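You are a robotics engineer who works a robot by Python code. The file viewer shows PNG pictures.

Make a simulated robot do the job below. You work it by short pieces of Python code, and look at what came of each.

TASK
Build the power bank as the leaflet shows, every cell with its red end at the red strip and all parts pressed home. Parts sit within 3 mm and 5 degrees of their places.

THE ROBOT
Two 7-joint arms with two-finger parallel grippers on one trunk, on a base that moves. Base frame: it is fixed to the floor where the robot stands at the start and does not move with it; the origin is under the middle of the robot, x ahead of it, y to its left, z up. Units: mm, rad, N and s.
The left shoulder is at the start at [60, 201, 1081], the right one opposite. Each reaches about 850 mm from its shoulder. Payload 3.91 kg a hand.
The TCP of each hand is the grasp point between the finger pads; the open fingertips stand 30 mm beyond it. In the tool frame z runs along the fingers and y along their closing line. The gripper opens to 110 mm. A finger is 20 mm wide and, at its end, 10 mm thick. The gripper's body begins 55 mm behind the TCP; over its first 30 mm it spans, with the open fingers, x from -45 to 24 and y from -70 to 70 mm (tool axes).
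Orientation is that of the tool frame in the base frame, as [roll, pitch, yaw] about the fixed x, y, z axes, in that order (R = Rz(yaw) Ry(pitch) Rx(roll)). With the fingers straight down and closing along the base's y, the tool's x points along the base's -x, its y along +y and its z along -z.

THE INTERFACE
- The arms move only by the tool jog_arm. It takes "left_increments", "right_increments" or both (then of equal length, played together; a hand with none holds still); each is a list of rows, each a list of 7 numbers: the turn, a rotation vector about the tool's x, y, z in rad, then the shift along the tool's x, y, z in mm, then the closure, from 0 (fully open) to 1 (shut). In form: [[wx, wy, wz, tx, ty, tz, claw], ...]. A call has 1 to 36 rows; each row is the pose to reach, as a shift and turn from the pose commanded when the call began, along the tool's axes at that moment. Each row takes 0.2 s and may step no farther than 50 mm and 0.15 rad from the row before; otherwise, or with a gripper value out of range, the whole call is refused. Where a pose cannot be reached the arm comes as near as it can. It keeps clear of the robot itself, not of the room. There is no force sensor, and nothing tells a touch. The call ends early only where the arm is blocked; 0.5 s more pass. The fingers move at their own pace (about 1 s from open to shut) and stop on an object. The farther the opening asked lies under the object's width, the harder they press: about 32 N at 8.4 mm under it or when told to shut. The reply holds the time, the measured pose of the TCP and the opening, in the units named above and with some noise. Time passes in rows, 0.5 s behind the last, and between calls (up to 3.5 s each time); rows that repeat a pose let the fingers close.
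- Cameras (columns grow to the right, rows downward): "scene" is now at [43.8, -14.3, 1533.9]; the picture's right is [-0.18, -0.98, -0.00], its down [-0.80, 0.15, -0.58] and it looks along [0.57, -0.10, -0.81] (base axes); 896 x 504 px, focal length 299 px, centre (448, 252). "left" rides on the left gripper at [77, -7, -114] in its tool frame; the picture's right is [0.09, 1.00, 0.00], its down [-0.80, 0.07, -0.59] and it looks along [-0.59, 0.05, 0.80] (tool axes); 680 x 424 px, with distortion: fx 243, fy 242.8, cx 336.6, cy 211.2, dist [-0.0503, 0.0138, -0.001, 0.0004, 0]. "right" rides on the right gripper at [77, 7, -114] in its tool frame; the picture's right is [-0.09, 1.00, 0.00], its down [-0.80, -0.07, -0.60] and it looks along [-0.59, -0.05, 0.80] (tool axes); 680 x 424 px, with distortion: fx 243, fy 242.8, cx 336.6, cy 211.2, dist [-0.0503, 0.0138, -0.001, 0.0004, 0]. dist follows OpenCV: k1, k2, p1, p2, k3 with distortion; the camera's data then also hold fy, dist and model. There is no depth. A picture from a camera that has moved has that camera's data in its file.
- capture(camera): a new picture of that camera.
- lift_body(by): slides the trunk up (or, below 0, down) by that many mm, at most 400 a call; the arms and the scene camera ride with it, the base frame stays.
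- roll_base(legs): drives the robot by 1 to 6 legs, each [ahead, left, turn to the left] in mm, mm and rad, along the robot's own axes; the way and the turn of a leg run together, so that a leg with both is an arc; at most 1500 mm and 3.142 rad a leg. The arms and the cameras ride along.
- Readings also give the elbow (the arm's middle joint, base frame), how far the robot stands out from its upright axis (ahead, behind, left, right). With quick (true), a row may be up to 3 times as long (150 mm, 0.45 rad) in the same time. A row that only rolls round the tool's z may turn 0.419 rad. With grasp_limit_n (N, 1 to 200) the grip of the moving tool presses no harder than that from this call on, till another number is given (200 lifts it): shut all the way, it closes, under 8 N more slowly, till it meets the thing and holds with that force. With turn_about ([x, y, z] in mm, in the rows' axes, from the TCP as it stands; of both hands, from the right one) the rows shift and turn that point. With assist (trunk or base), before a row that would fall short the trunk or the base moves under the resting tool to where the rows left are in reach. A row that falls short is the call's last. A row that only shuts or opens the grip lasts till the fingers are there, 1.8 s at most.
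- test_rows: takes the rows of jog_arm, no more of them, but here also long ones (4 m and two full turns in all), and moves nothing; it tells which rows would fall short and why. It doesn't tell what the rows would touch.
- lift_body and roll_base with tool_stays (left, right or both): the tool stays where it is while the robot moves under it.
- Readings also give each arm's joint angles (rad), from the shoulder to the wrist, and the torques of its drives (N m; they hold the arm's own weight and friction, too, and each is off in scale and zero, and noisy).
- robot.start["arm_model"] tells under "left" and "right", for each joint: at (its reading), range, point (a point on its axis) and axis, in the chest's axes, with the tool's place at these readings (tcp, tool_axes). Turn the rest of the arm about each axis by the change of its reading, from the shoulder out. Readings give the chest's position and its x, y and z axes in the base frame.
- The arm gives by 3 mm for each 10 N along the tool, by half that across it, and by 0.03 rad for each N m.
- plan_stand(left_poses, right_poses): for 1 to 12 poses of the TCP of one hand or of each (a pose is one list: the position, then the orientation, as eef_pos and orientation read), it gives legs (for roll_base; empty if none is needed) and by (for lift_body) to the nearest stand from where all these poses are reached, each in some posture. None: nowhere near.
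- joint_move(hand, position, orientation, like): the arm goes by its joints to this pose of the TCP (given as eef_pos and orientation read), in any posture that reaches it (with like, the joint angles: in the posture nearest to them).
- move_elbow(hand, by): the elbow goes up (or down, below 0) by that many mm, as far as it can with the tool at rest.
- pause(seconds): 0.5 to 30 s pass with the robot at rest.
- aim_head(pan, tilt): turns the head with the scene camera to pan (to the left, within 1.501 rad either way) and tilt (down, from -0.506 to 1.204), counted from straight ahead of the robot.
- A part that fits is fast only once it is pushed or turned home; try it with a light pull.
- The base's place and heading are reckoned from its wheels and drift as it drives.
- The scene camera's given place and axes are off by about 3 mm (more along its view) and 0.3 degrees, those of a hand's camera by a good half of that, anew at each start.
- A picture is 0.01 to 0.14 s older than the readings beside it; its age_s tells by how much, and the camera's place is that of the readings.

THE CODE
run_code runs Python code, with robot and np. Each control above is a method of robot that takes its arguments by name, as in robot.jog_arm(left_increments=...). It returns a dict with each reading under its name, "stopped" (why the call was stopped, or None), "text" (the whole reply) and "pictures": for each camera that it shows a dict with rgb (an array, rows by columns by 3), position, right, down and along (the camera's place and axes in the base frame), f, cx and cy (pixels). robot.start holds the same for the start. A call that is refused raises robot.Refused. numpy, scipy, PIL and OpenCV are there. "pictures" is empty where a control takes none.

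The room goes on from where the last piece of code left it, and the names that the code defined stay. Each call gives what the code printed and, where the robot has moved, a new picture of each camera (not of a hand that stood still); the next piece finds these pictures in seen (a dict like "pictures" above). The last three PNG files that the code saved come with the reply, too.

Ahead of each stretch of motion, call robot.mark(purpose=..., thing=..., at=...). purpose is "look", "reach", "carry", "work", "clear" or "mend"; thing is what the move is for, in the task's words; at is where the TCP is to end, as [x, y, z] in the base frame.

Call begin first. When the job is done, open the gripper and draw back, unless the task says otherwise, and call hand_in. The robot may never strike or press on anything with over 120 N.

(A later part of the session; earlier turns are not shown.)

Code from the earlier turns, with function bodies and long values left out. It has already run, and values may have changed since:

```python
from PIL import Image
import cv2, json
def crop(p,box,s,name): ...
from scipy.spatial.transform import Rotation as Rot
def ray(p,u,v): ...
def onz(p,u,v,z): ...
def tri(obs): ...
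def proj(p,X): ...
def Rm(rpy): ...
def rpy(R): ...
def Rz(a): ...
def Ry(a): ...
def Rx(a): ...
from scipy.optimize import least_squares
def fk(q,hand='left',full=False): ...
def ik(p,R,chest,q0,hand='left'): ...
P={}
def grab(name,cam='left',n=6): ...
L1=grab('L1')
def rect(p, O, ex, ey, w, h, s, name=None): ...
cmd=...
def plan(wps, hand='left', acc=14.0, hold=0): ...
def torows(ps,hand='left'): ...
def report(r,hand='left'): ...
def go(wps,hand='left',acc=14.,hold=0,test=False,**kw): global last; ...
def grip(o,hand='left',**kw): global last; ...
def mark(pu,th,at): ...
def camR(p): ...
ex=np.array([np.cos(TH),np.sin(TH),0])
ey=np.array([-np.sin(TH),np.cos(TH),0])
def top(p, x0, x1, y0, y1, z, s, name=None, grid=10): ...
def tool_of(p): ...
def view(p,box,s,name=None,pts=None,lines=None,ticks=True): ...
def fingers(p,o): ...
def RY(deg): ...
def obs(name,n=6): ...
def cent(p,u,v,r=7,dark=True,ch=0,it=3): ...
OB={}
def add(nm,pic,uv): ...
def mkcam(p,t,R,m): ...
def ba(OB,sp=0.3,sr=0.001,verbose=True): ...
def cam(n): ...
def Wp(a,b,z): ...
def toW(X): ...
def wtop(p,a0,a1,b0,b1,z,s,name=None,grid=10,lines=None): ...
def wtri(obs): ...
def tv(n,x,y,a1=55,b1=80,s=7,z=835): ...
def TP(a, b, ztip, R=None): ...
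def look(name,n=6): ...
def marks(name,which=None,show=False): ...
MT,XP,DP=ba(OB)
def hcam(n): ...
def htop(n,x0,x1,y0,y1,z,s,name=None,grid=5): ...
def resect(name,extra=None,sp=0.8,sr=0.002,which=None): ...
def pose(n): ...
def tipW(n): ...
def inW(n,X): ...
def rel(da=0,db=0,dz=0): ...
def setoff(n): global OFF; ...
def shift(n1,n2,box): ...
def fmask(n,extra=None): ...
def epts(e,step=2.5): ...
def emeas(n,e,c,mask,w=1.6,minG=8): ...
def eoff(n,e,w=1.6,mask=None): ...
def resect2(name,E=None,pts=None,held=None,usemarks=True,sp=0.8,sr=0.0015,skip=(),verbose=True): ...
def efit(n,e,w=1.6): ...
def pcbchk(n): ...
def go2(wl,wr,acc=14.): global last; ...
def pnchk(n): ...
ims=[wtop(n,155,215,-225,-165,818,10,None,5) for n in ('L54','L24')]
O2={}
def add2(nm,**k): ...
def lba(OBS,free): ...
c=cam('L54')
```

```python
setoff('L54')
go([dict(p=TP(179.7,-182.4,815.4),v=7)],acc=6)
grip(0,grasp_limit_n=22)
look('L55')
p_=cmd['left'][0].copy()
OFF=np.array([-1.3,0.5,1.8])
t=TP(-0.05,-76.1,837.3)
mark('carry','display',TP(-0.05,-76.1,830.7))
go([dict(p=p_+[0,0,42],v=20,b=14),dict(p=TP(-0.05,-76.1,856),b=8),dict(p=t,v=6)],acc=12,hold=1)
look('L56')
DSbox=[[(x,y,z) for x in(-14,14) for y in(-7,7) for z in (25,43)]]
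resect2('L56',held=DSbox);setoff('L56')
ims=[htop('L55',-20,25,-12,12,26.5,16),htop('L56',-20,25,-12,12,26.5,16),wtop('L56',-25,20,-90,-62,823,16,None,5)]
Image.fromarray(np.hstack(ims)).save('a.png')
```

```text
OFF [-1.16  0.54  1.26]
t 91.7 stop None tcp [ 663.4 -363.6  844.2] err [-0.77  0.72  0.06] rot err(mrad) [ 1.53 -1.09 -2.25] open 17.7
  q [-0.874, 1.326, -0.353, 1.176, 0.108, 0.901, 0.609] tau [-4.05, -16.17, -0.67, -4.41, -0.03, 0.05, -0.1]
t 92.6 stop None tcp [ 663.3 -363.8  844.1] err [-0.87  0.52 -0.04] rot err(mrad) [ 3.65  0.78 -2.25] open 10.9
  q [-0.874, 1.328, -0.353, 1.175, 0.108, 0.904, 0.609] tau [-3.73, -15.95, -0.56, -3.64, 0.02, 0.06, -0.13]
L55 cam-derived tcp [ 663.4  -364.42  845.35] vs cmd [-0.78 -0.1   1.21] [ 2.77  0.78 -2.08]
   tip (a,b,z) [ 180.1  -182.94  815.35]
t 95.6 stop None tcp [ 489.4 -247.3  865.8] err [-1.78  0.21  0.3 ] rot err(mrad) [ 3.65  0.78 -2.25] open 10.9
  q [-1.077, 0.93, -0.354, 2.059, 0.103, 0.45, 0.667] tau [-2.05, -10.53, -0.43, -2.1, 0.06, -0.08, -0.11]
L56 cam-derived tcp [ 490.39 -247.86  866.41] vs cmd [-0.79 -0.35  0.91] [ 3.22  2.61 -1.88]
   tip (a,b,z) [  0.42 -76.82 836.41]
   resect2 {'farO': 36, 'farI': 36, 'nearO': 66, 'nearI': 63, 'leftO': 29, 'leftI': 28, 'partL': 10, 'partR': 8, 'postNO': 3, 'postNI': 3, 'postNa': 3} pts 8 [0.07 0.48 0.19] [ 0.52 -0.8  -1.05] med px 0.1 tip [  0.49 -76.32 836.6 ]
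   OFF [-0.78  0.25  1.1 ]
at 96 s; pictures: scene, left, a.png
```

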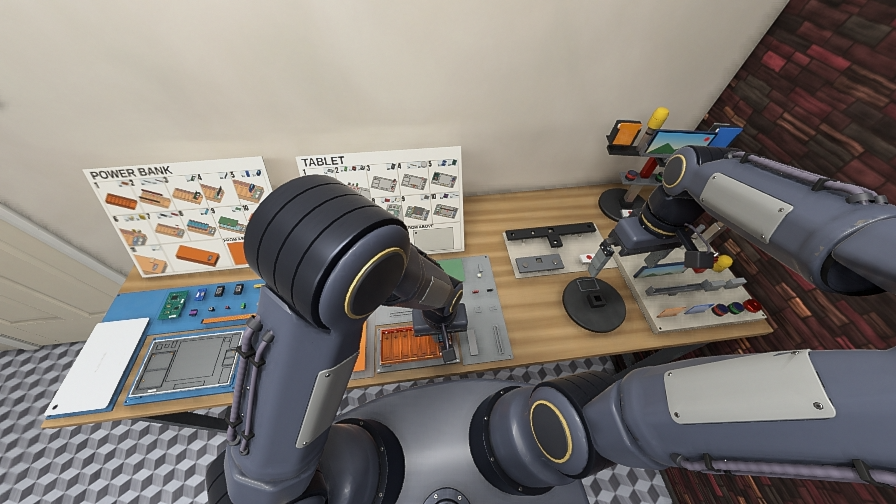

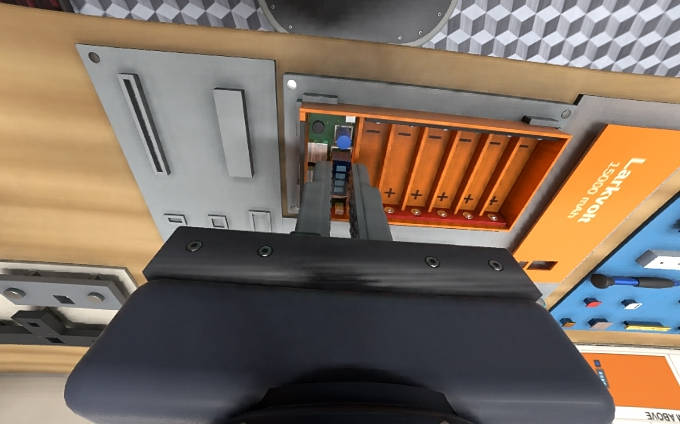

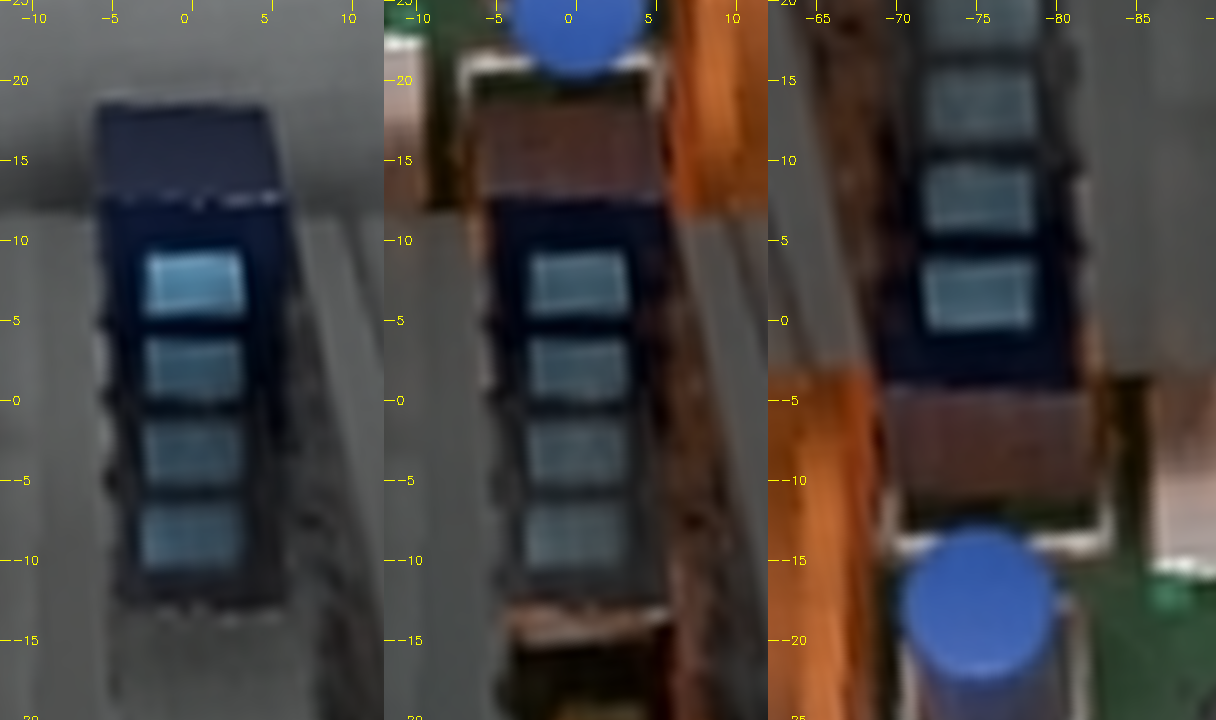

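```python
def dschk(n):
    resect2(n,held=DSbox)
    print('   bottom centre',inW(n,[(-0.55,0.25,41.6)]))
    ims=[htop(n,-20,25,-12,12,26.5,16),wtop(n,-25,20,-90,-62,823,16,None,5)]
    Image.fromarray(np.hstack(ims)).save('a.png')
go([dict(p=rel(-0.7,-0.2,-1.4),v=1.5)],hold=1)
look('L57');dschk('L57')
```

```text
t 96.3 stop None tcp [ 487.4 -245.4  864.3] err [-3.07  2.27  0.2 ] rot err(mrad) [ 3.65  0.78 -2.25] open 10.9
  q [-1.077, 0.93, -0.353, 2.066, 0.105, 0.442, 0.667] tau [-2.59, -9.76, -0.47, -1.68, 0.03, -0.08, -0.03]
L57 cam-derived tcp [ 488.23 -246.09  863.94] vs cmd [-2.23  1.58 -0.16] [ 2.67  2.18 -1.49]
   tip (a,b,z) [ -1.82 -75.2  833.94]
   resect2 {'farO': 34, 'farI': 36, 'nearO': 66, 'nearI': 63, 'leftO': 29, 'leftI': 28, 'partL': 9, 'partR': 6, 'postNO': 3, 'postNI': 3, 'postNa': 3} pts 8 [ 0.43 -0.43  1.76] [ 0.03  0.04 -0.37] med px 0.1 tip [ -1.36 -75.6  835.7 ]
   bottom centre [[ -0.84 -75.33 824.1 ]]
at 96 s; pictures: scene, a.png
```

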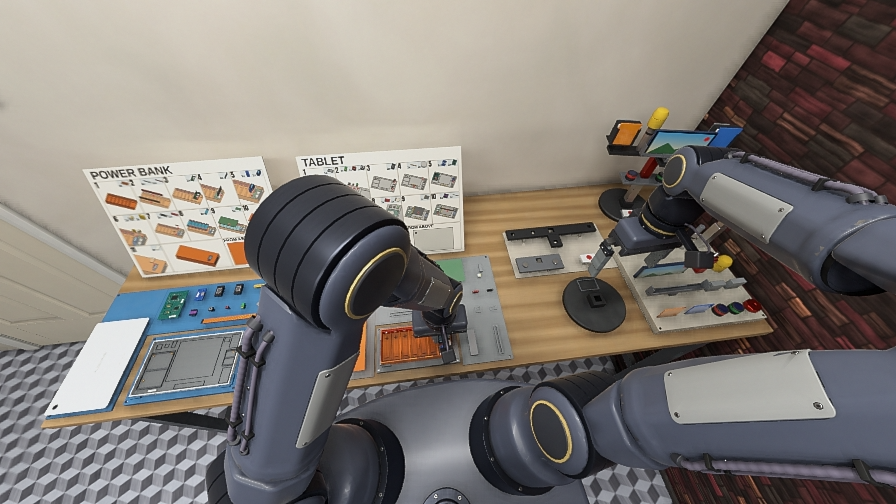

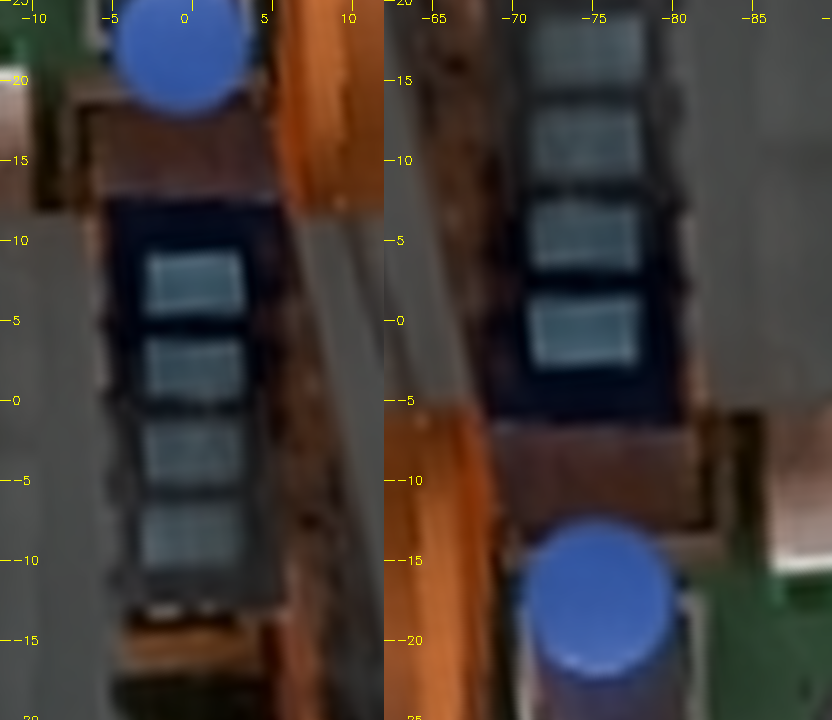

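```python
go([dict(p=rel(0.2,-0.15,-0.4),v=1.5)],hold=1)
look('L58');dschk('L58')
```

```text
t 96.8 stop None tcp [ 488.3 -245.8  864.6] err [-2.36  2.03  0.9 ] rot err(mrad) [ 3.65  0.78 -2.25] open 10.9
  q [-1.075, 0.932, -0.353, 2.065, 0.103, 0.442, 0.665] tau [-2.08, -9.65, -0.62, -2.28, -0.03, -0.01, -0.07]
L58 cam-derived tcp [ 490.45 -246.2   865.26] vs cmd [-0.21  1.63  1.56] [ 5.35 -0.57 -1.72]
   tip (a,b,z) [  0.48 -75.1  835.26]
   resect2 {'farO': 34, 'farI': 36, 'nearO': 66, 'nearI': 62, 'leftO': 29, 'leftI': 28, 'partL': 9, 'partR': 6, 'postNO': 3, 'postNI': 3, 'postNa': 3} pts 8 [-0.9  -0.19 -0.37] [-0.97  0.78 -0.18] med px 0.11 tip [ -0.43 -75.37 834.89]
   bottom centre [[  0.11 -75.07 823.29]]
at 97 s; pictures: scene, a.png
```

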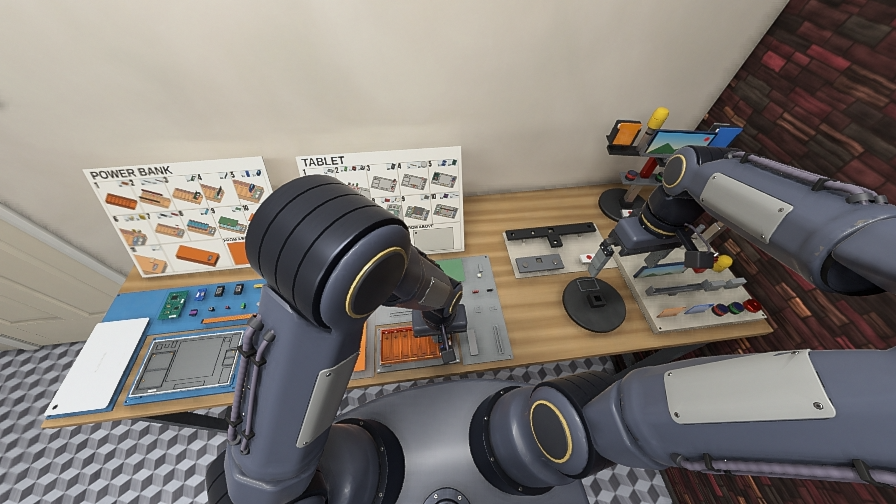

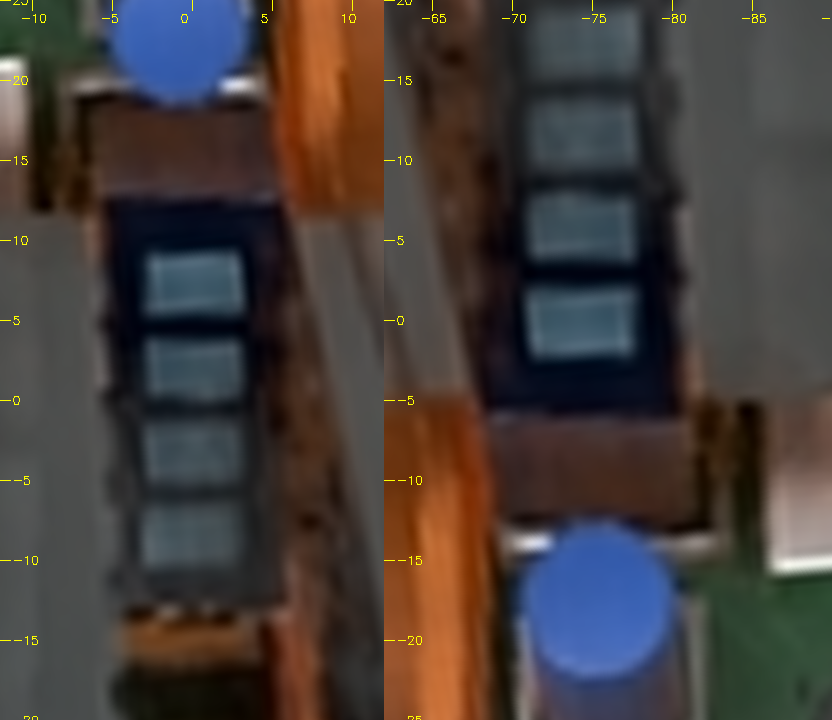

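```python
go([dict(p=rel(0.1,-0.9,-0.1),v=1.0,b=0.1),dict(p=rel(0.1,-0.9,-3.3),v=1.2)],hold=1)
look('L59');dschk('L59')
```

```text
t 98.2 stop None tcp [ 489.2 -247.   861.6] err [-1.51  1.73  1.2 ] rot err(mrad) [ 4.71  1.72 -2.26] open 10.9
  q [-1.075, 0.942, -0.351, 2.058, 0.105, 0.442, 0.668] tau [-2.94, -9.54, -0.2, -2.57, 0.12, -0.08, -0.03]
L59 cam-derived tcp [ 490.95 -247.87  862.82] vs cmd [0.25 0.86 2.42] [ 2.77  1.14 -1.41]
   tip (a,b,z) [  1.03 -76.82 832.82]
   resect2 {'farO': 35, 'farI': 37, 'nearO': 66, 'nearI': 64, 'leftO': 29, 'leftI': 28, 'partL': 8, 'partR': 9, 'postNO': 3, 'postNI': 3, 'postNa': 3} pts 9 [-1.16 -0.3   0.31] [ 0.47  0.25 -0.3 ] med px 0.19 tip [ -0.12 -77.17 833.13]
   bottom centre [[  0.42 -76.88 821.53]]
at 98 s; pictures: scene, a.png
```

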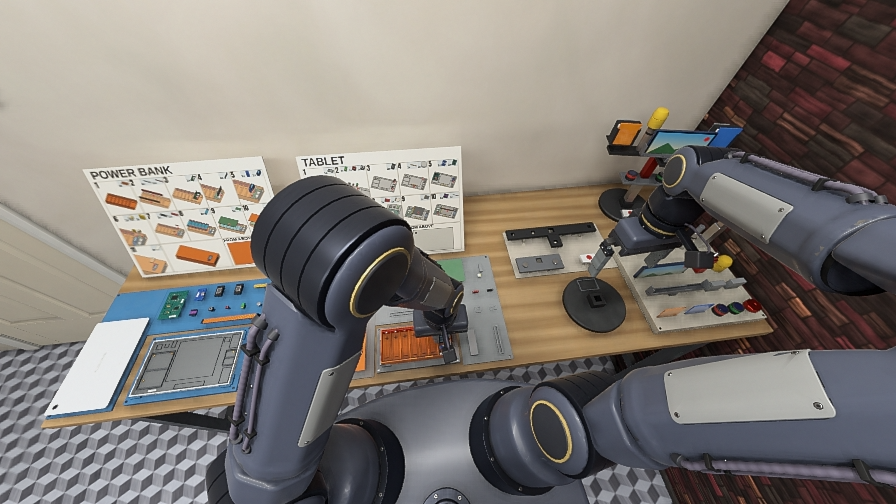

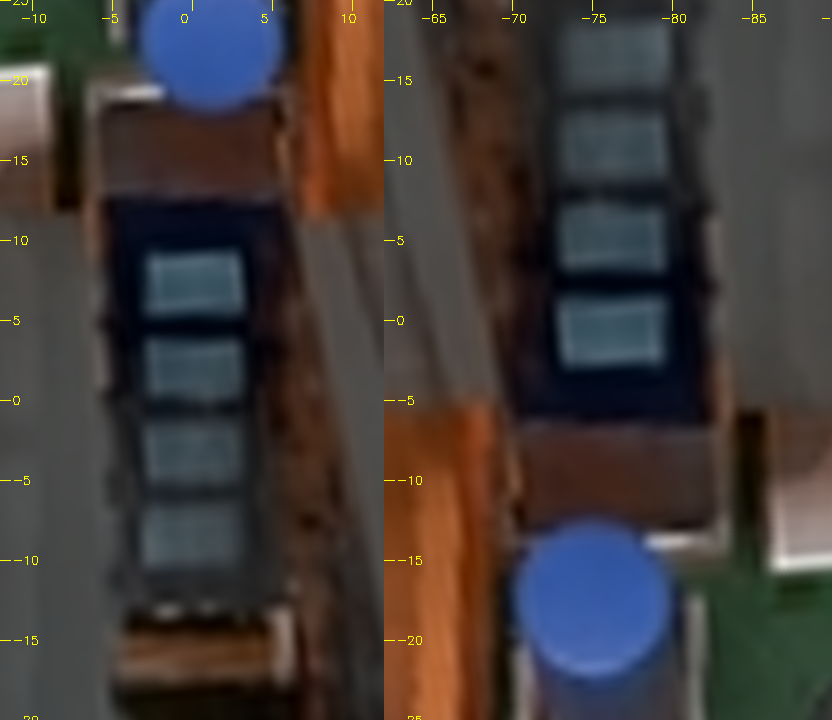

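```python
go([dict(p=rel(0,0.0,1.2),v=1.5,b=0.1),dict(p=rel(-0.15,0.3,1.3),v=1.0)],hold=1)
look('L60');dschk('L60')
```

```text
t 98.8 stop None tcp [ 489.2 -246.8  862.1] err [-1.37  1.62  0.4 ] rot err(mrad) [ 3.71  1.78 -2.26] open 10.9
  q [-1.075, 0.939, -0.351, 2.059, 0.105, 0.44, 0.667] tau [-1.98, -10.38, -0.4, -1.73, 0.02, -0.09, -0.11]
L60 cam-derived tcp [ 490.97 -247.58  863.23] vs cmd [0.4  0.84 1.53] [ 1.31  1.01 -1.95]
   tip (a,b,z) [  1.04 -76.57 833.23]
   resect2 {'farO': 35, 'farI': 36, 'nearO': 66, 'nearI': 63, 'leftO': 29, 'leftI': 28, 'partL': 9, 'partR': 8, 'postNO': 3, 'postNI': 3, 'postNa': 3} pts 8 [-1.21 -0.4   0.35] [ 0.77  0.14 -0.17] med px 0.11 tip [ -0.15 -77.02 833.57]
   bottom centre [[  0.39 -76.75 821.97]]
at 99 s; pictures: scene, a.png
```

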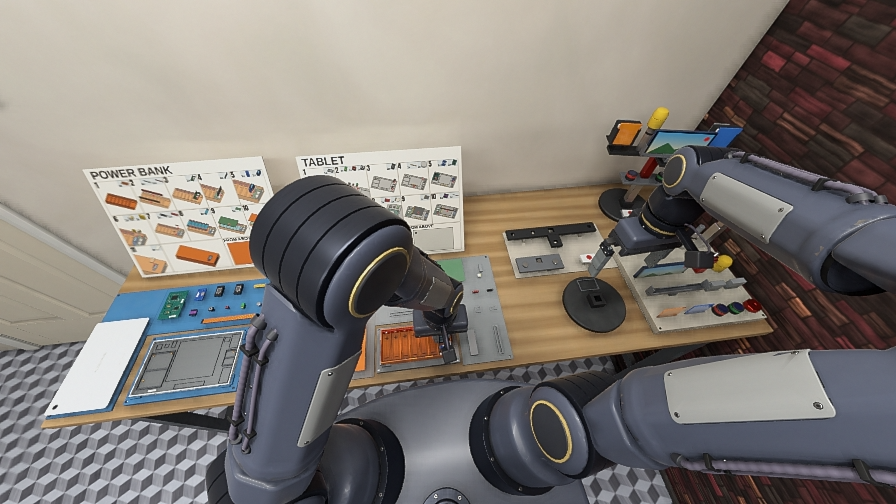

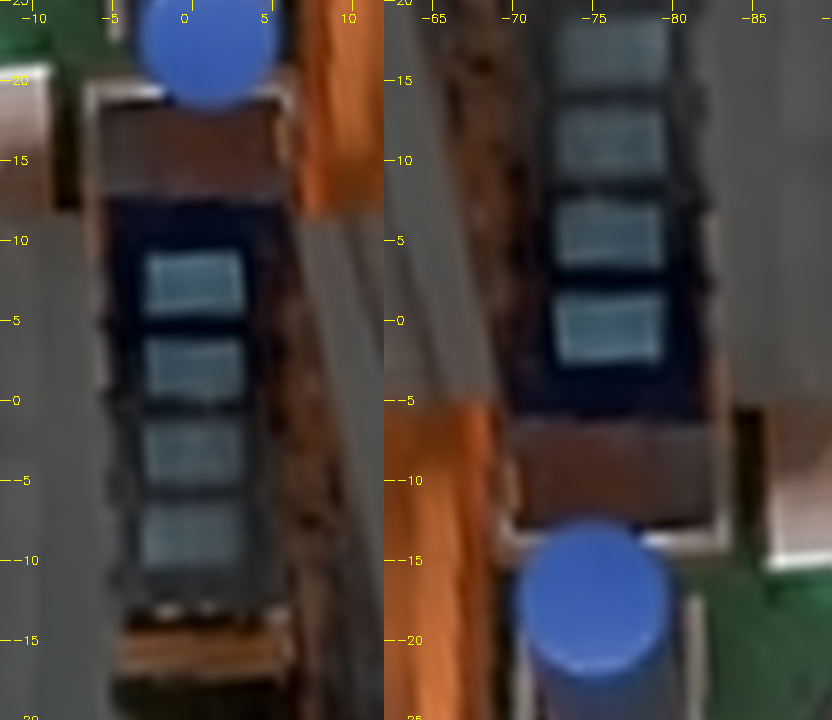

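```python
go([dict(p=rel(-0.1,0.35,0),v=1.0,b=0.1),dict(p=rel(-0.1,0.35,-3.5),v=1.5)],hold=1)
look('L61');dschk('L61')
```

```text
t 99.9 stop None tcp [ 488.6 -246.9  860. ] err [-1.89  1.17  1.8 ] rot err(mrad) [ 4.71  1.72 -2.26] open 10.9
  q [-1.072, 0.948, -0.349, 2.059, 0.106, 0.433, 0.667] tau [-2.92, -9.87, -0.62, -2.44, 0.07, -0.05, -0.02]
L61 cam-derived tcp [ 490.36 -248.75  859.26] vs cmd [-0.13 -0.69  1.06] [ 3.64  1.94 -2.46]
   tip (a,b,z) [  0.47 -77.71 829.26]
   resect2 {'farO': 34, 'farI': 38, 'nearO': 66, 'nearI': 62, 'leftO': 29, 'leftI': 28, 'partL': 9, 'partR': 8, 'postNO': 3, 'postNI': 3, 'postNa': 3} pts 8 [-0.83  0.9   1.64] [0.74 0.46 0.41] med px 0.11 tip [ -0.42 -76.83 830.9 ]
   bottom centre [[  0.1  -76.53 819.3 ]]
at 100 s; pictures: scene, a.png
```

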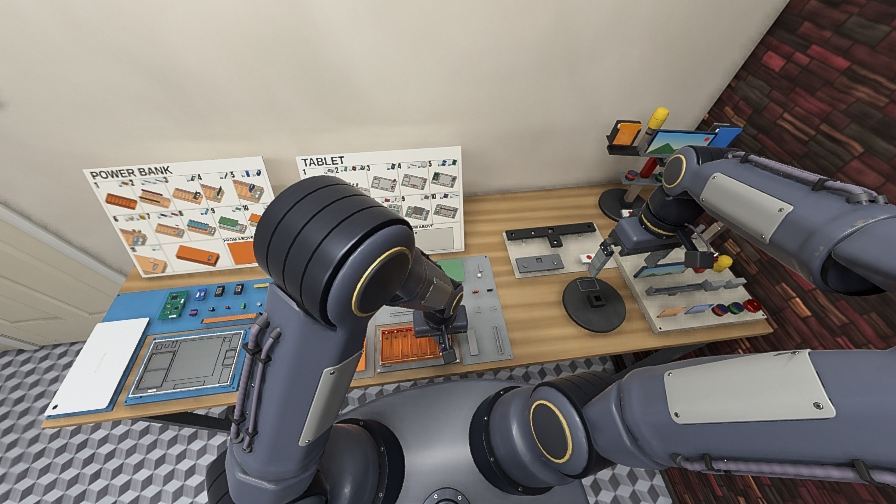

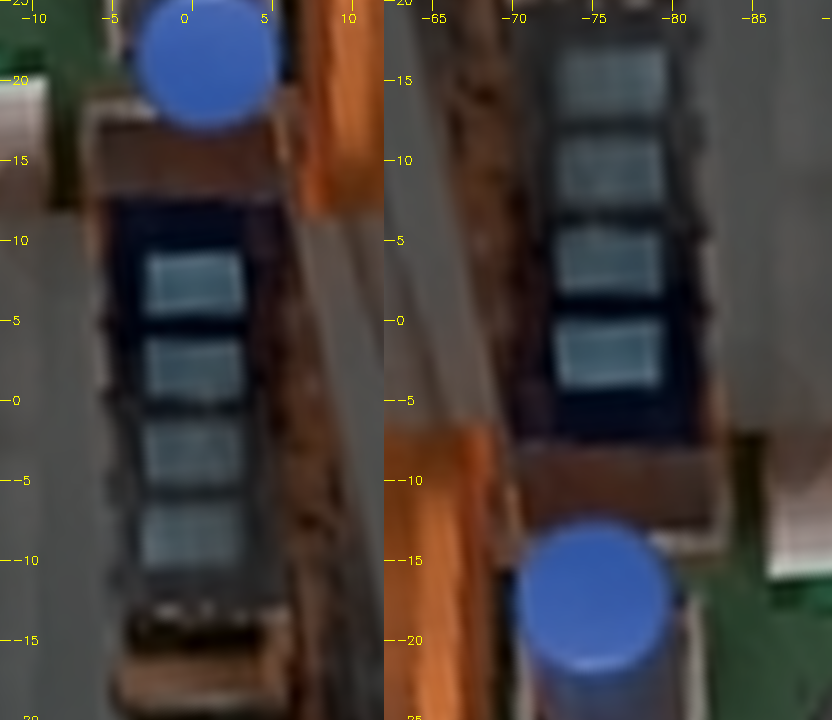

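```python
mark('work','display',Wp(-0.3,-76.6,860))
go([dict(p=rel(0,0.2,-6),v=2.5)],hold=1)
look('L62');dschk('L62')
```

```text
t 100.8 stop None tcp [ 488.7 -246.5  859.6] err [-1.81  1.37  7.4 ] rot err(mrad) [-0.29  2.02 -0.25] open 10.9
  q [-1.065, 0.948, -0.346, 2.061, 0.106, 0.428, 0.661] tau [-1.0, -5.89, -0.87, 0.01, -0.08, -0.19, -0.08]
L62 cam-derived tcp [ 489.47 -247.7   860.72] vs cmd [-1.03  0.17  8.52] [-0.02  0.99 -2.84]
   tip (a,b,z) [ -0.44 -76.82 830.72]
   resect2 {'farO': 34, 'farI': 38, 'nearO': 66, 'nearI': 62, 'leftO': 29, 'leftI': 28, 'partL': 9, 'partR': 8, 'postNO': 3, 'postNI': 3, 'postNa': 3} pts 8 [ 0.18  0.22 -0.13] [-0.04  0.5   0.09] med px 0.2 tip [ -0.3  -76.59 830.59]
   bottom centre [[  0.24 -76.34 818.99]]
at 101 s; pictures: scene, a.png
```

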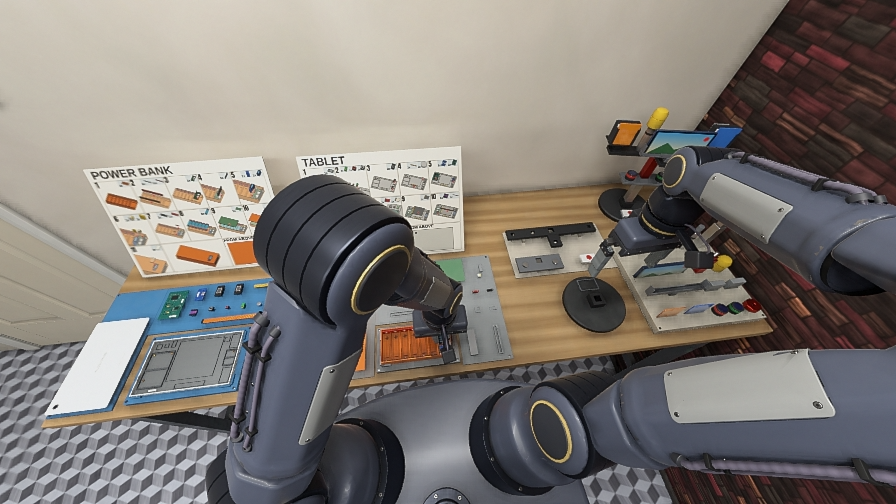

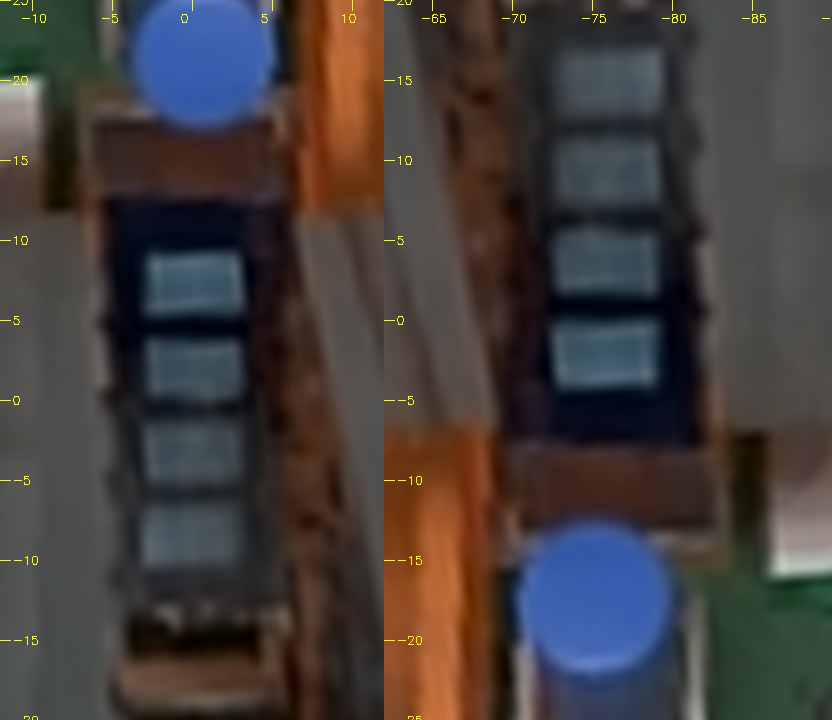

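```python
def pulltest(n0,n1,dz=9.5):
    go([dict(p=rel(0,0,dz),v=4)],hold=1)
    look(n1)
    ims=[view(cam(n),(270,60,590,240),4.2) for n in (n0,n1)]
    Image.fromarray(np.vstack(ims)).save('a.png')
pulltest('L62','L63',9.6)
for bx in [(370,112,460,140),(283,75,305,100),(210,85,260,180),(334,158,347,190),(385,190,480,222)]: print(bx,shift('L62','L63',bx))
```

```text
t 101.9 stop None tcp [ 488.3 -245.7  862.2] err [-2.21  2.17  0.4 ] rot err(mrad) [ 1.71  1.9  -0.25] open 10.9
  q [-1.072, 0.937, -0.351, 2.065, 0.103, 0.436, 0.665] tau [-2.17, -10.67, -0.74, -1.77, -0.06, 0.03, -0.1]
L63 cam-derived tcp [ 489.77 -247.12  862.86] vs cmd [-0.73  0.74  1.06] [ 1.62  1.83 -1.69]
   tip (a,b,z) [ -0.21 -76.18 832.86]
(370, 112, 460, 140) (array([-0.47, -0.33], dtype=float32), 0.940394608720856)
(283, 75, 305, 100) (array([-0.45, -1.25], dtype=float32), 0.9537998010376223)
(210, 85, 260, 180) (array([ 0.33, -1.19], dtype=float32), 0.9676017745089597)
(334, 158, 347, 190) (array([-0.01,  0.01], dtype=float32), 0.9992248360270355)
(385, 190, 480, 222) (array([-0.52, -0.38], dtype=float32), 0.9665459708568988)
at 102 s; pictures: scene, left, a.png
```

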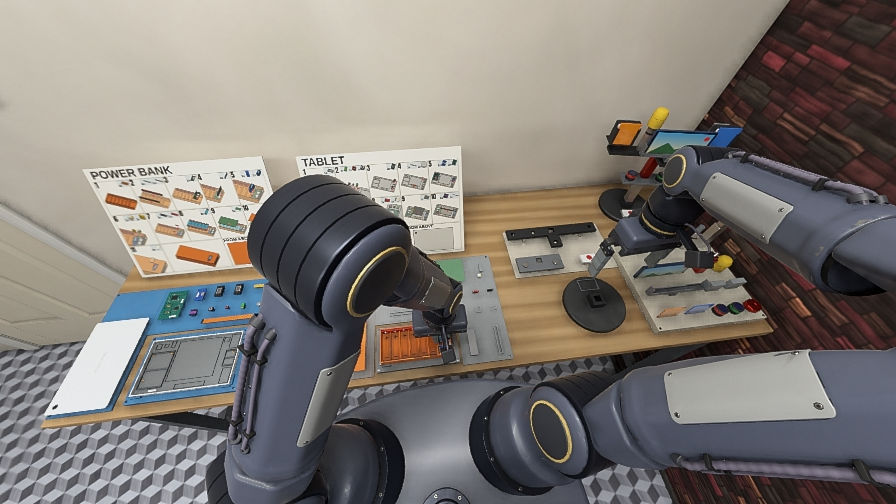

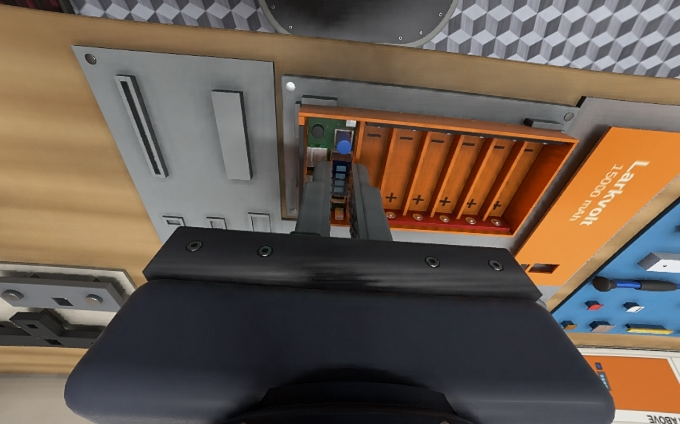

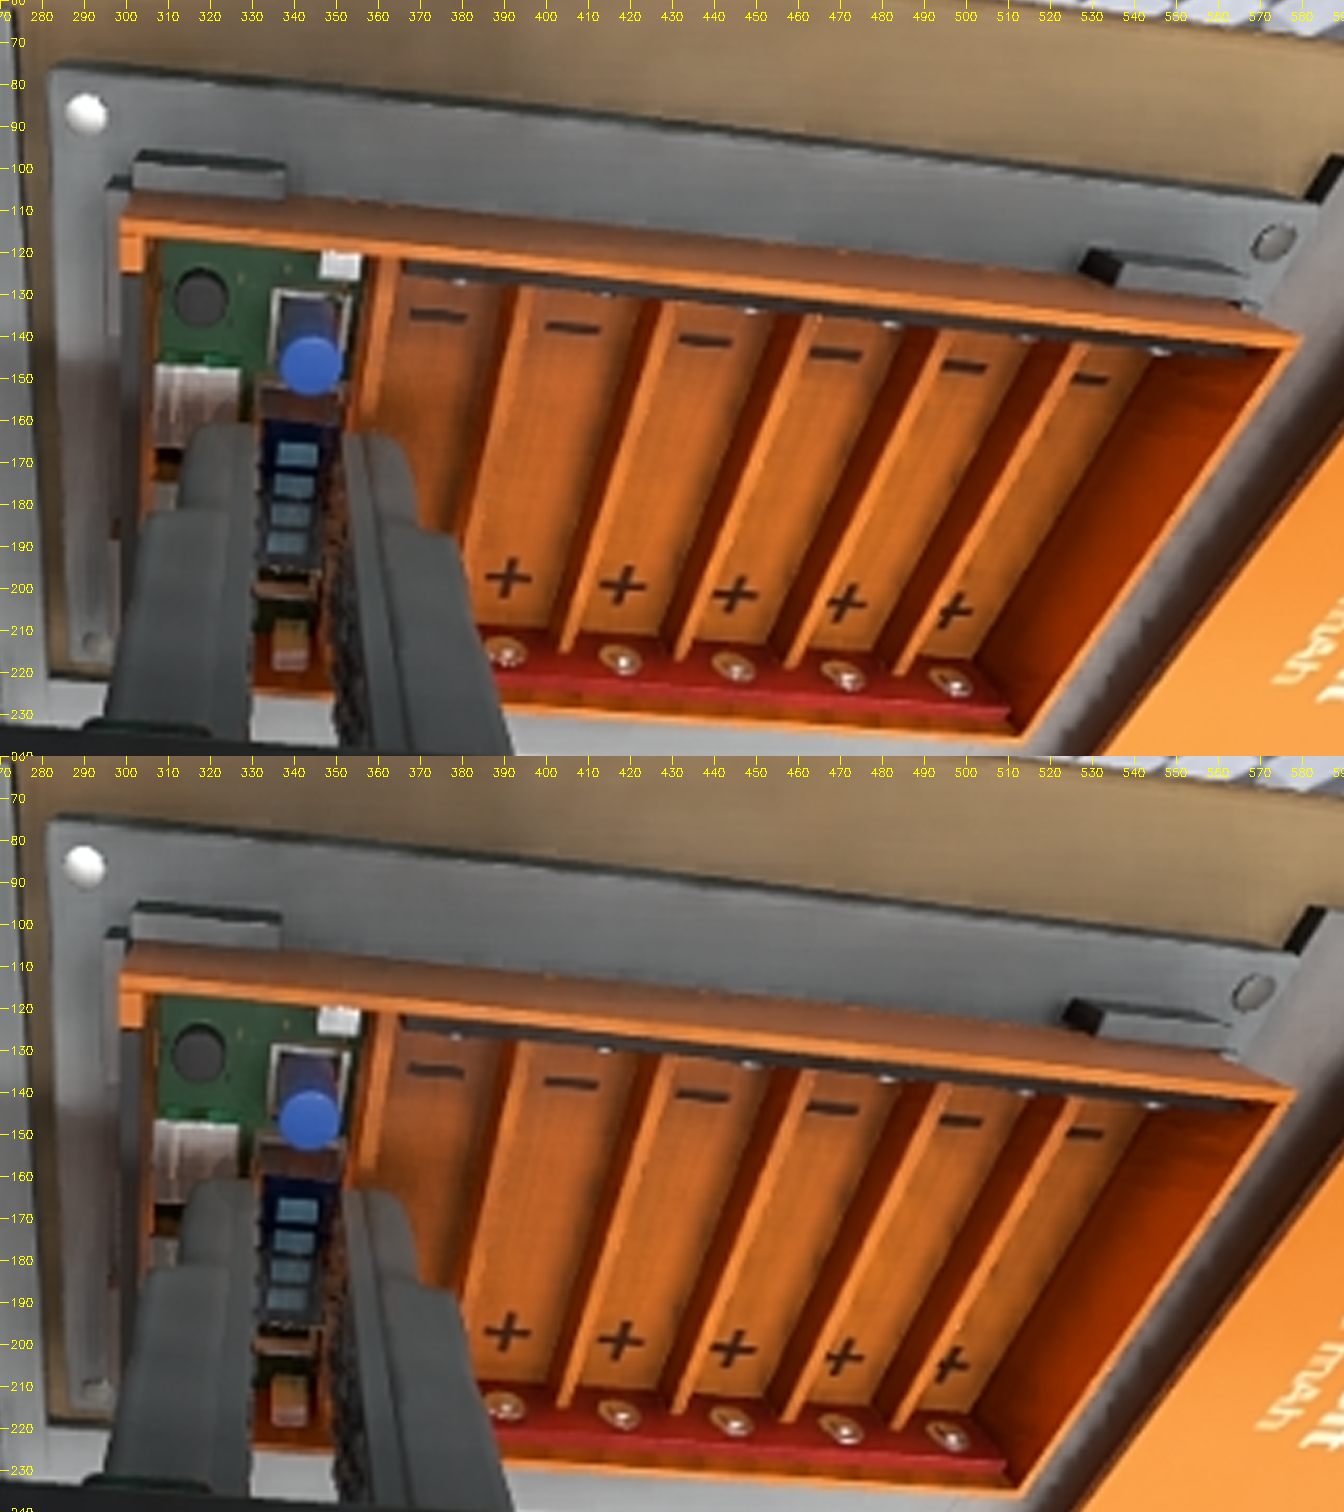

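```python
mark('clear','display',Wp(-0.3,-76.6,860))
go([dict(p=rel(0,0,-3.8),v=3)])
grip(17)
OFF=np.array([-0.8,0.3,0.8])
mark('reach','lamp',TP(174.1,-204.4,811.5))
go([dict(p=TP(-0.3,-76.6,860),v=16,b=14),dict(p=TP(174.1,-204.4,850),R=RY(-94),o=15,b=14),dict(p=TP(174.1,-204.4,822),v=12)],hold=1)
look('L64')
view(P['L64'],(230,20,430,200),6.5,'a.png')
wtop('L64',160,200,-220,-190,813.9,16,'b.png',5);
```

```text
t 102.5 stop None tcp [ 489.6 -245.6  860.1] err [-0.91  2.27  2.1 ] rot err(mrad) [ 3.88  4.78 -0.26] open 10.9
  q [-1.066, 0.946, -0.347, 2.059, 0.105, 0.435, 0.663] tau [-2.77, -10.28, -1.15, -2.54, -0.08, -0.32, -0.03]
t 103.2 stop None tcp [ 489.7 -245.8  859.8] err [-0.81  2.07  1.8 ] rot err(mrad) [ 5.88  4.66 -0.27] open 17.1
  q [-1.066, 0.948, -0.347, 2.058, 0.105, 0.436, 0.663] tau [-2.8, -9.51, -0.7, -2.12, 0.03, 0.04, -0.02]
t 107.5 stop None tcp [ 655.7 -383.4  851.7] err [-1.21  2.31  0.5 ] rot err(mrad) [ 4.43  3.05 -0.63] open 15.0
  q [-0.696, 1.311, 0.047, 1.131, -0.375, 0.972, -0.726] tau [-4.32, -16.75, 1.56, -3.89, -0.05, -0.12, -0.03]
L64 cam-derived tcp [ 656.18 -385.47  853.08] vs cmd [-0.73  0.24  1.88] [4.34 3.31 0.41]
   tip (a,b,z) [ 174.06 -204.33  823.08]
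at 108 s; pictures: scene, left, a.png, b.png
```

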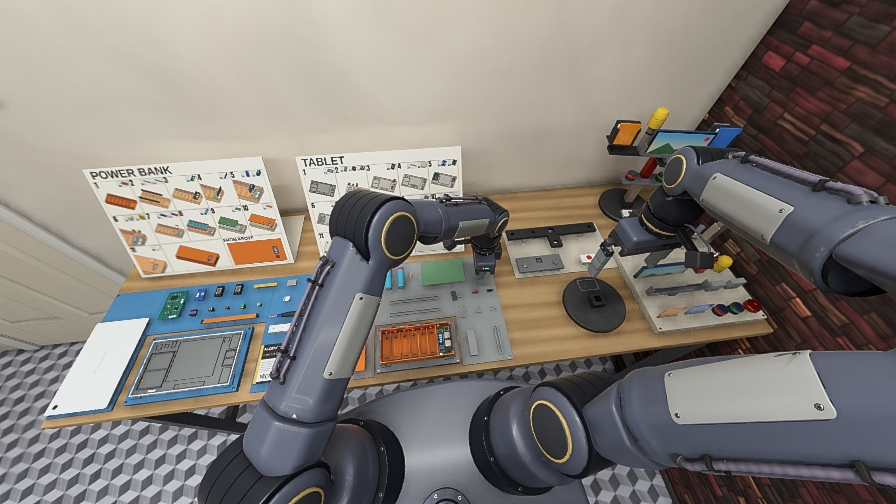

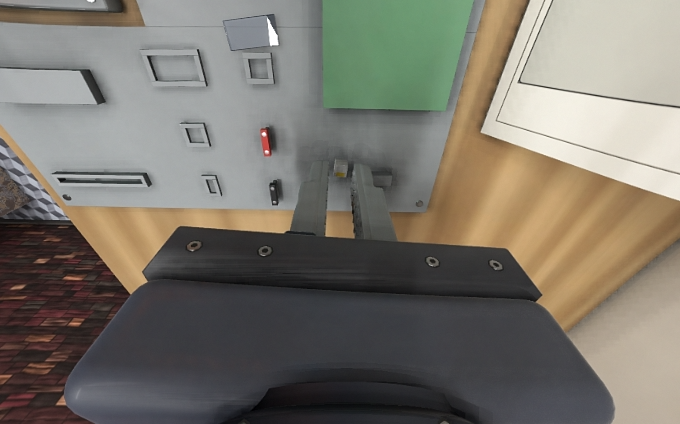

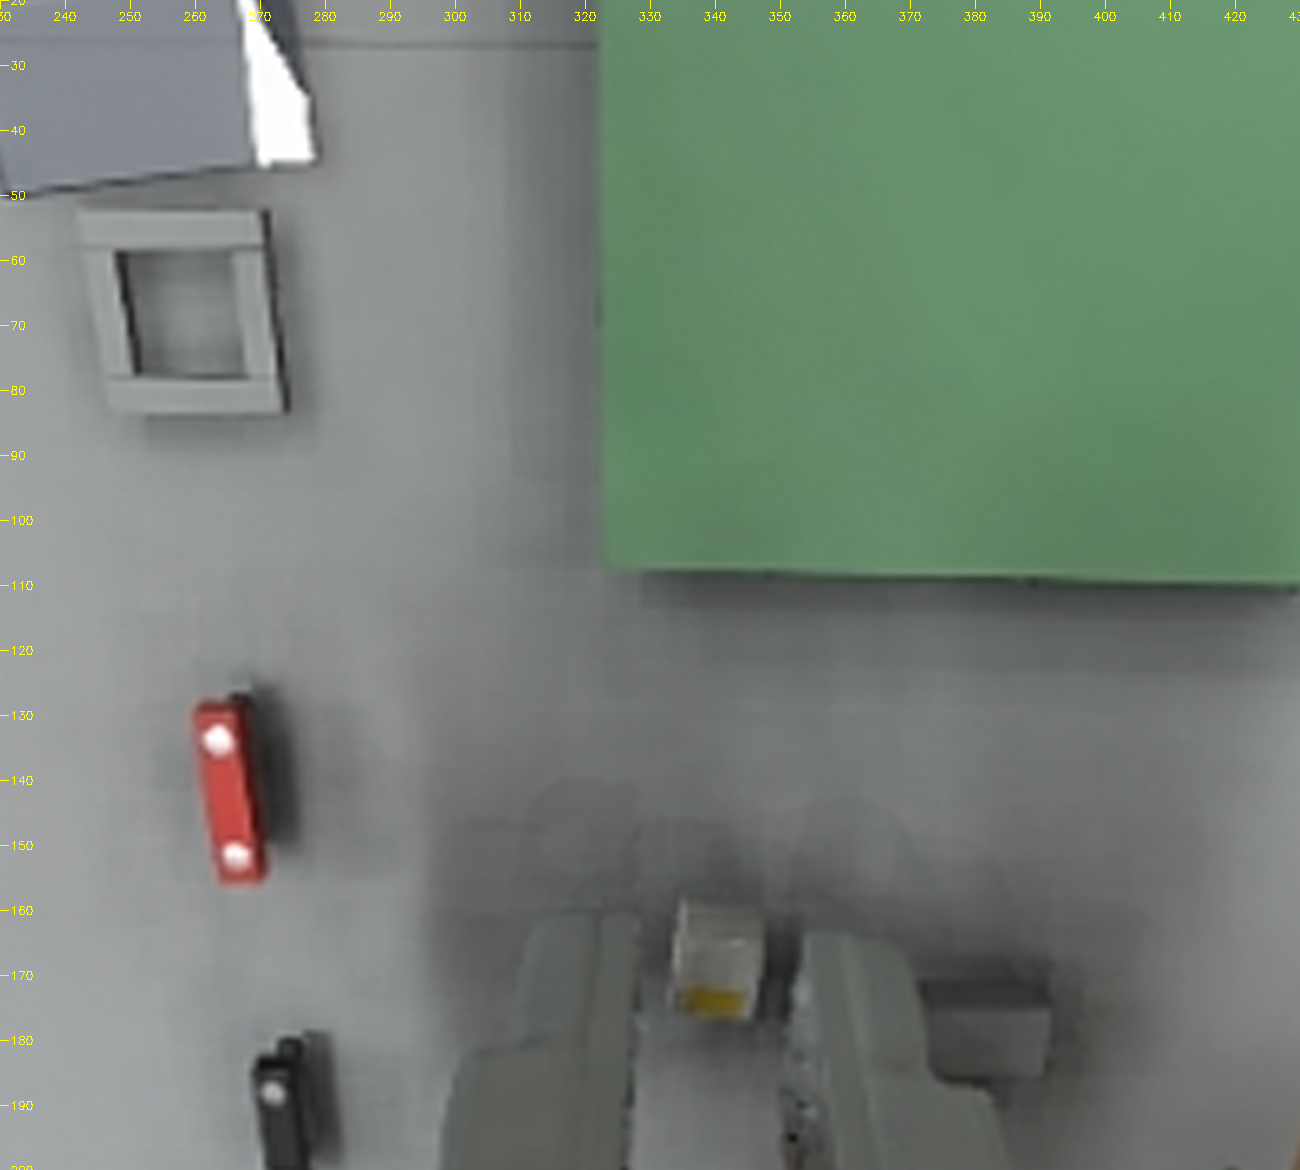

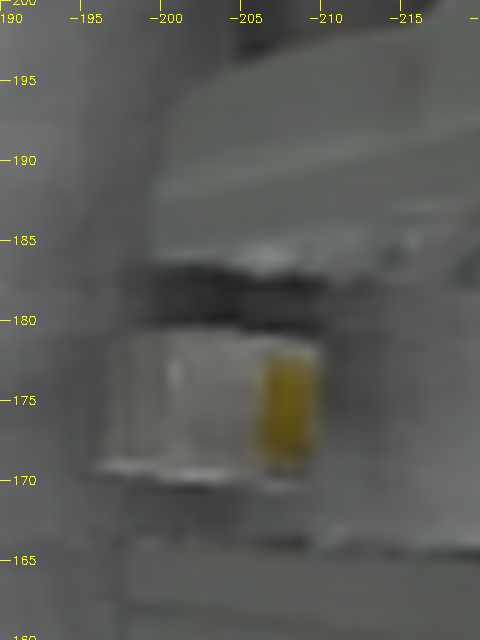

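```python
add2('rlL',L64=(263.5,133.7));add2('rlR',L64=(266.5,151.7));add2('blL',L64=(271.8,188.0));add2('shNR',L64=(323.1,107.2));add2('wFR',L64=(278.8,44.6))
add2('mFR',L64=cent(P['L64'],419,203,5,True,None))
add2('ledNR',L64=(230+671/6.5,20+1014/6.5));add2('ledFR',L64=(230+754/6.5,20+1020/6.5))
X2=lba(O2,['L54','L1','L64']);print(tipW('L64'));setoff('L64')
c=cam('L64')
for z in (808,810,812): print(z,toW(onz(c,230+1050/6.5,20+1008/6.5,z)),toW(onz(cam('L24'),390+1066/7.5,100+922/7.5,z)))
```

```text
rms 0.42927892693350206
L1 [ 0.21  0.17 -0.16] [ 0.15 -0.07  0.15]
L24 [ 0.07 -0.17 -0.1 ] [-0.42 -0.16  0.06]
L4 [ 0.06 -0.21 -0.19] [2.06 0.89 0.75]
L54 [ 0.56 -0.28  0.58] [0.06 0.07 0.06]
L64 [-0.22  0.66 -0.22] [-0.05 -0.09 -0.09]
rlL [ 124.9  -178.97  814.42]
rlR [ 124.74 -191.11  814.69]
blL [ 124.8  -218.98  814.99]
blR [ 124.7  -231.02  815.03]
wFR [ 138.22 -131.44  805.73]
wFL [ 136.9  -117.31  805.58]
shNR [ 162.78 -162.88  812.35]
mFR [ 239.46 -237.29  803.93]
bar0 [ 172.28 -182.55  818.74]
bar1 [ 177.4  -182.6   818.66]
bar2 [ 182.62 -182.64  818.62]
bar3 [ 187.67 -182.7   818.76]
ledNL [ 170.24 -199.83  812.98]
ledNR [ 169.55 -208.9   813.72]
ledFR [ 178.64 -209.42  814.  ]
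[ 173.8  -203.68  822.86]
   OFF [-1.06  1.03  1.66]
808 [ 212.2  -210.14  808.  ] [ 213.74 -209.94  808.  ]
810 [ 211.68 -209.1   810.  ] [ 211.48 -208.5   810.  ]
812 [ 211.17 -208.06  812.  ] [ 209.22 -207.06  812.  ]
at 108 s; pictures: none, as the robot has not moved
```

```python
go([dict(p=TP(174.4,-204.6,811.3),v=6)],acc=5,hold=1)
look('L65')
def ptsres(n,names,dark={}):
    # re-find landmarks by patch matching against a reference picture
    pass
def match(nref,n,X,h=5,s=6,sr=3):
    w=toW(X);A=rect(cam(nref),Wp(w[0]+h,w[1]+h,w[2]),-ey,-ex,2*h,2*h,s).astype(np.float32)
    Bm=rect(cam(n),Wp(w[0]+h+sr,w[1]+h+sr,w[2]),-ey,-ex,2*(h+sr),2*(h+sr),s).astype(np.float32)
    r_=cv2.matchTemplate(Bm,A,cv2.TM_CCOEFF_NORMED);j,i=np.unravel_index(r_.argmax(),r_.shape)
    if r_.max()<0.75 or j in(0,r_.shape[0]-1) or i in (0,r_.shape[1]-1): return None
    dj=(r_[j-1,i]-r_[j+1,i])/(2*(r_[j-1,i]-2*r_[j,i]+r_[j+1,i]));di=(r_[j,i-1]-r_[j,i+1])/(2*(r_[j,i-1]-2*r_[j,i]+r_[j,i+1]))
    return proj(cam(n),Wp(w[0]+sr-(j+dj)/s,w[1]+sr-(i+di)/s,w[2]))[0]
def track(nref,n,Xs,E={},held=None):
    DP.pop(n,None);mk=fmask(n,held);mr=fmask(nref,held);pts=[]
    for X in Xs:
        ok=True
        for nn,m_ in((n,mk),(nref,mr)):
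            u,v=proj(cam(nn),X)[0]
            if not(8<u<672 and 8<v<416) or m_[int(v),int(u)]: ok=False
        if ok:
            uv=match(nref,n,X)
            if uv is not None: pts.append((X,uv))
    resect2(n,E=E,pts=pts,usemarks=False,held=held)
c=cam('L64')
LM=[X2[k] for k in ('rlL','rlR','blL','shNR','mFR')]+[onz(c,447,110,812.5),onz(c,260,68,806),onz(c,195,135,806),onz(c,211,185,806),onz(c,150,55,806),onz(c,200,80,806),onz(c,148,180,808),onz(c,100,98,810)]
track('L64','L65',LM)
htop('L65',-15,20,-14,14,27.6,16,'a.png');
```

```text
t 108.4 stop None tcp [ 657.1 -386.6  841.5] err [-0.36  0.06  1.86] rot err(mrad) [ 6.41  2.79 -0.63] open 15.0
  q [-0.695, 1.337, 0.045, 1.117, -0.377, 0.96, -0.724] tau [-4.62, -16.8, 1.42, -3.66, -0.06, -0.04, -0.03]
L65 cam-derived tcp [ 656.86 -385.99  842.03] vs cmd [-0.59  0.67  2.39] [ 2.35  3.82 -0.32]
   tip (a,b,z) [ 174.76 -204.87  812.03]
   resect2 {} pts 13 [-0.1  -0.63  0.23] [ 0.29 -0.49  0.98] med px 0.07 tip [ 174.72 -205.49  812.26]
at 108 s; pictures: scene, left, a.png
```

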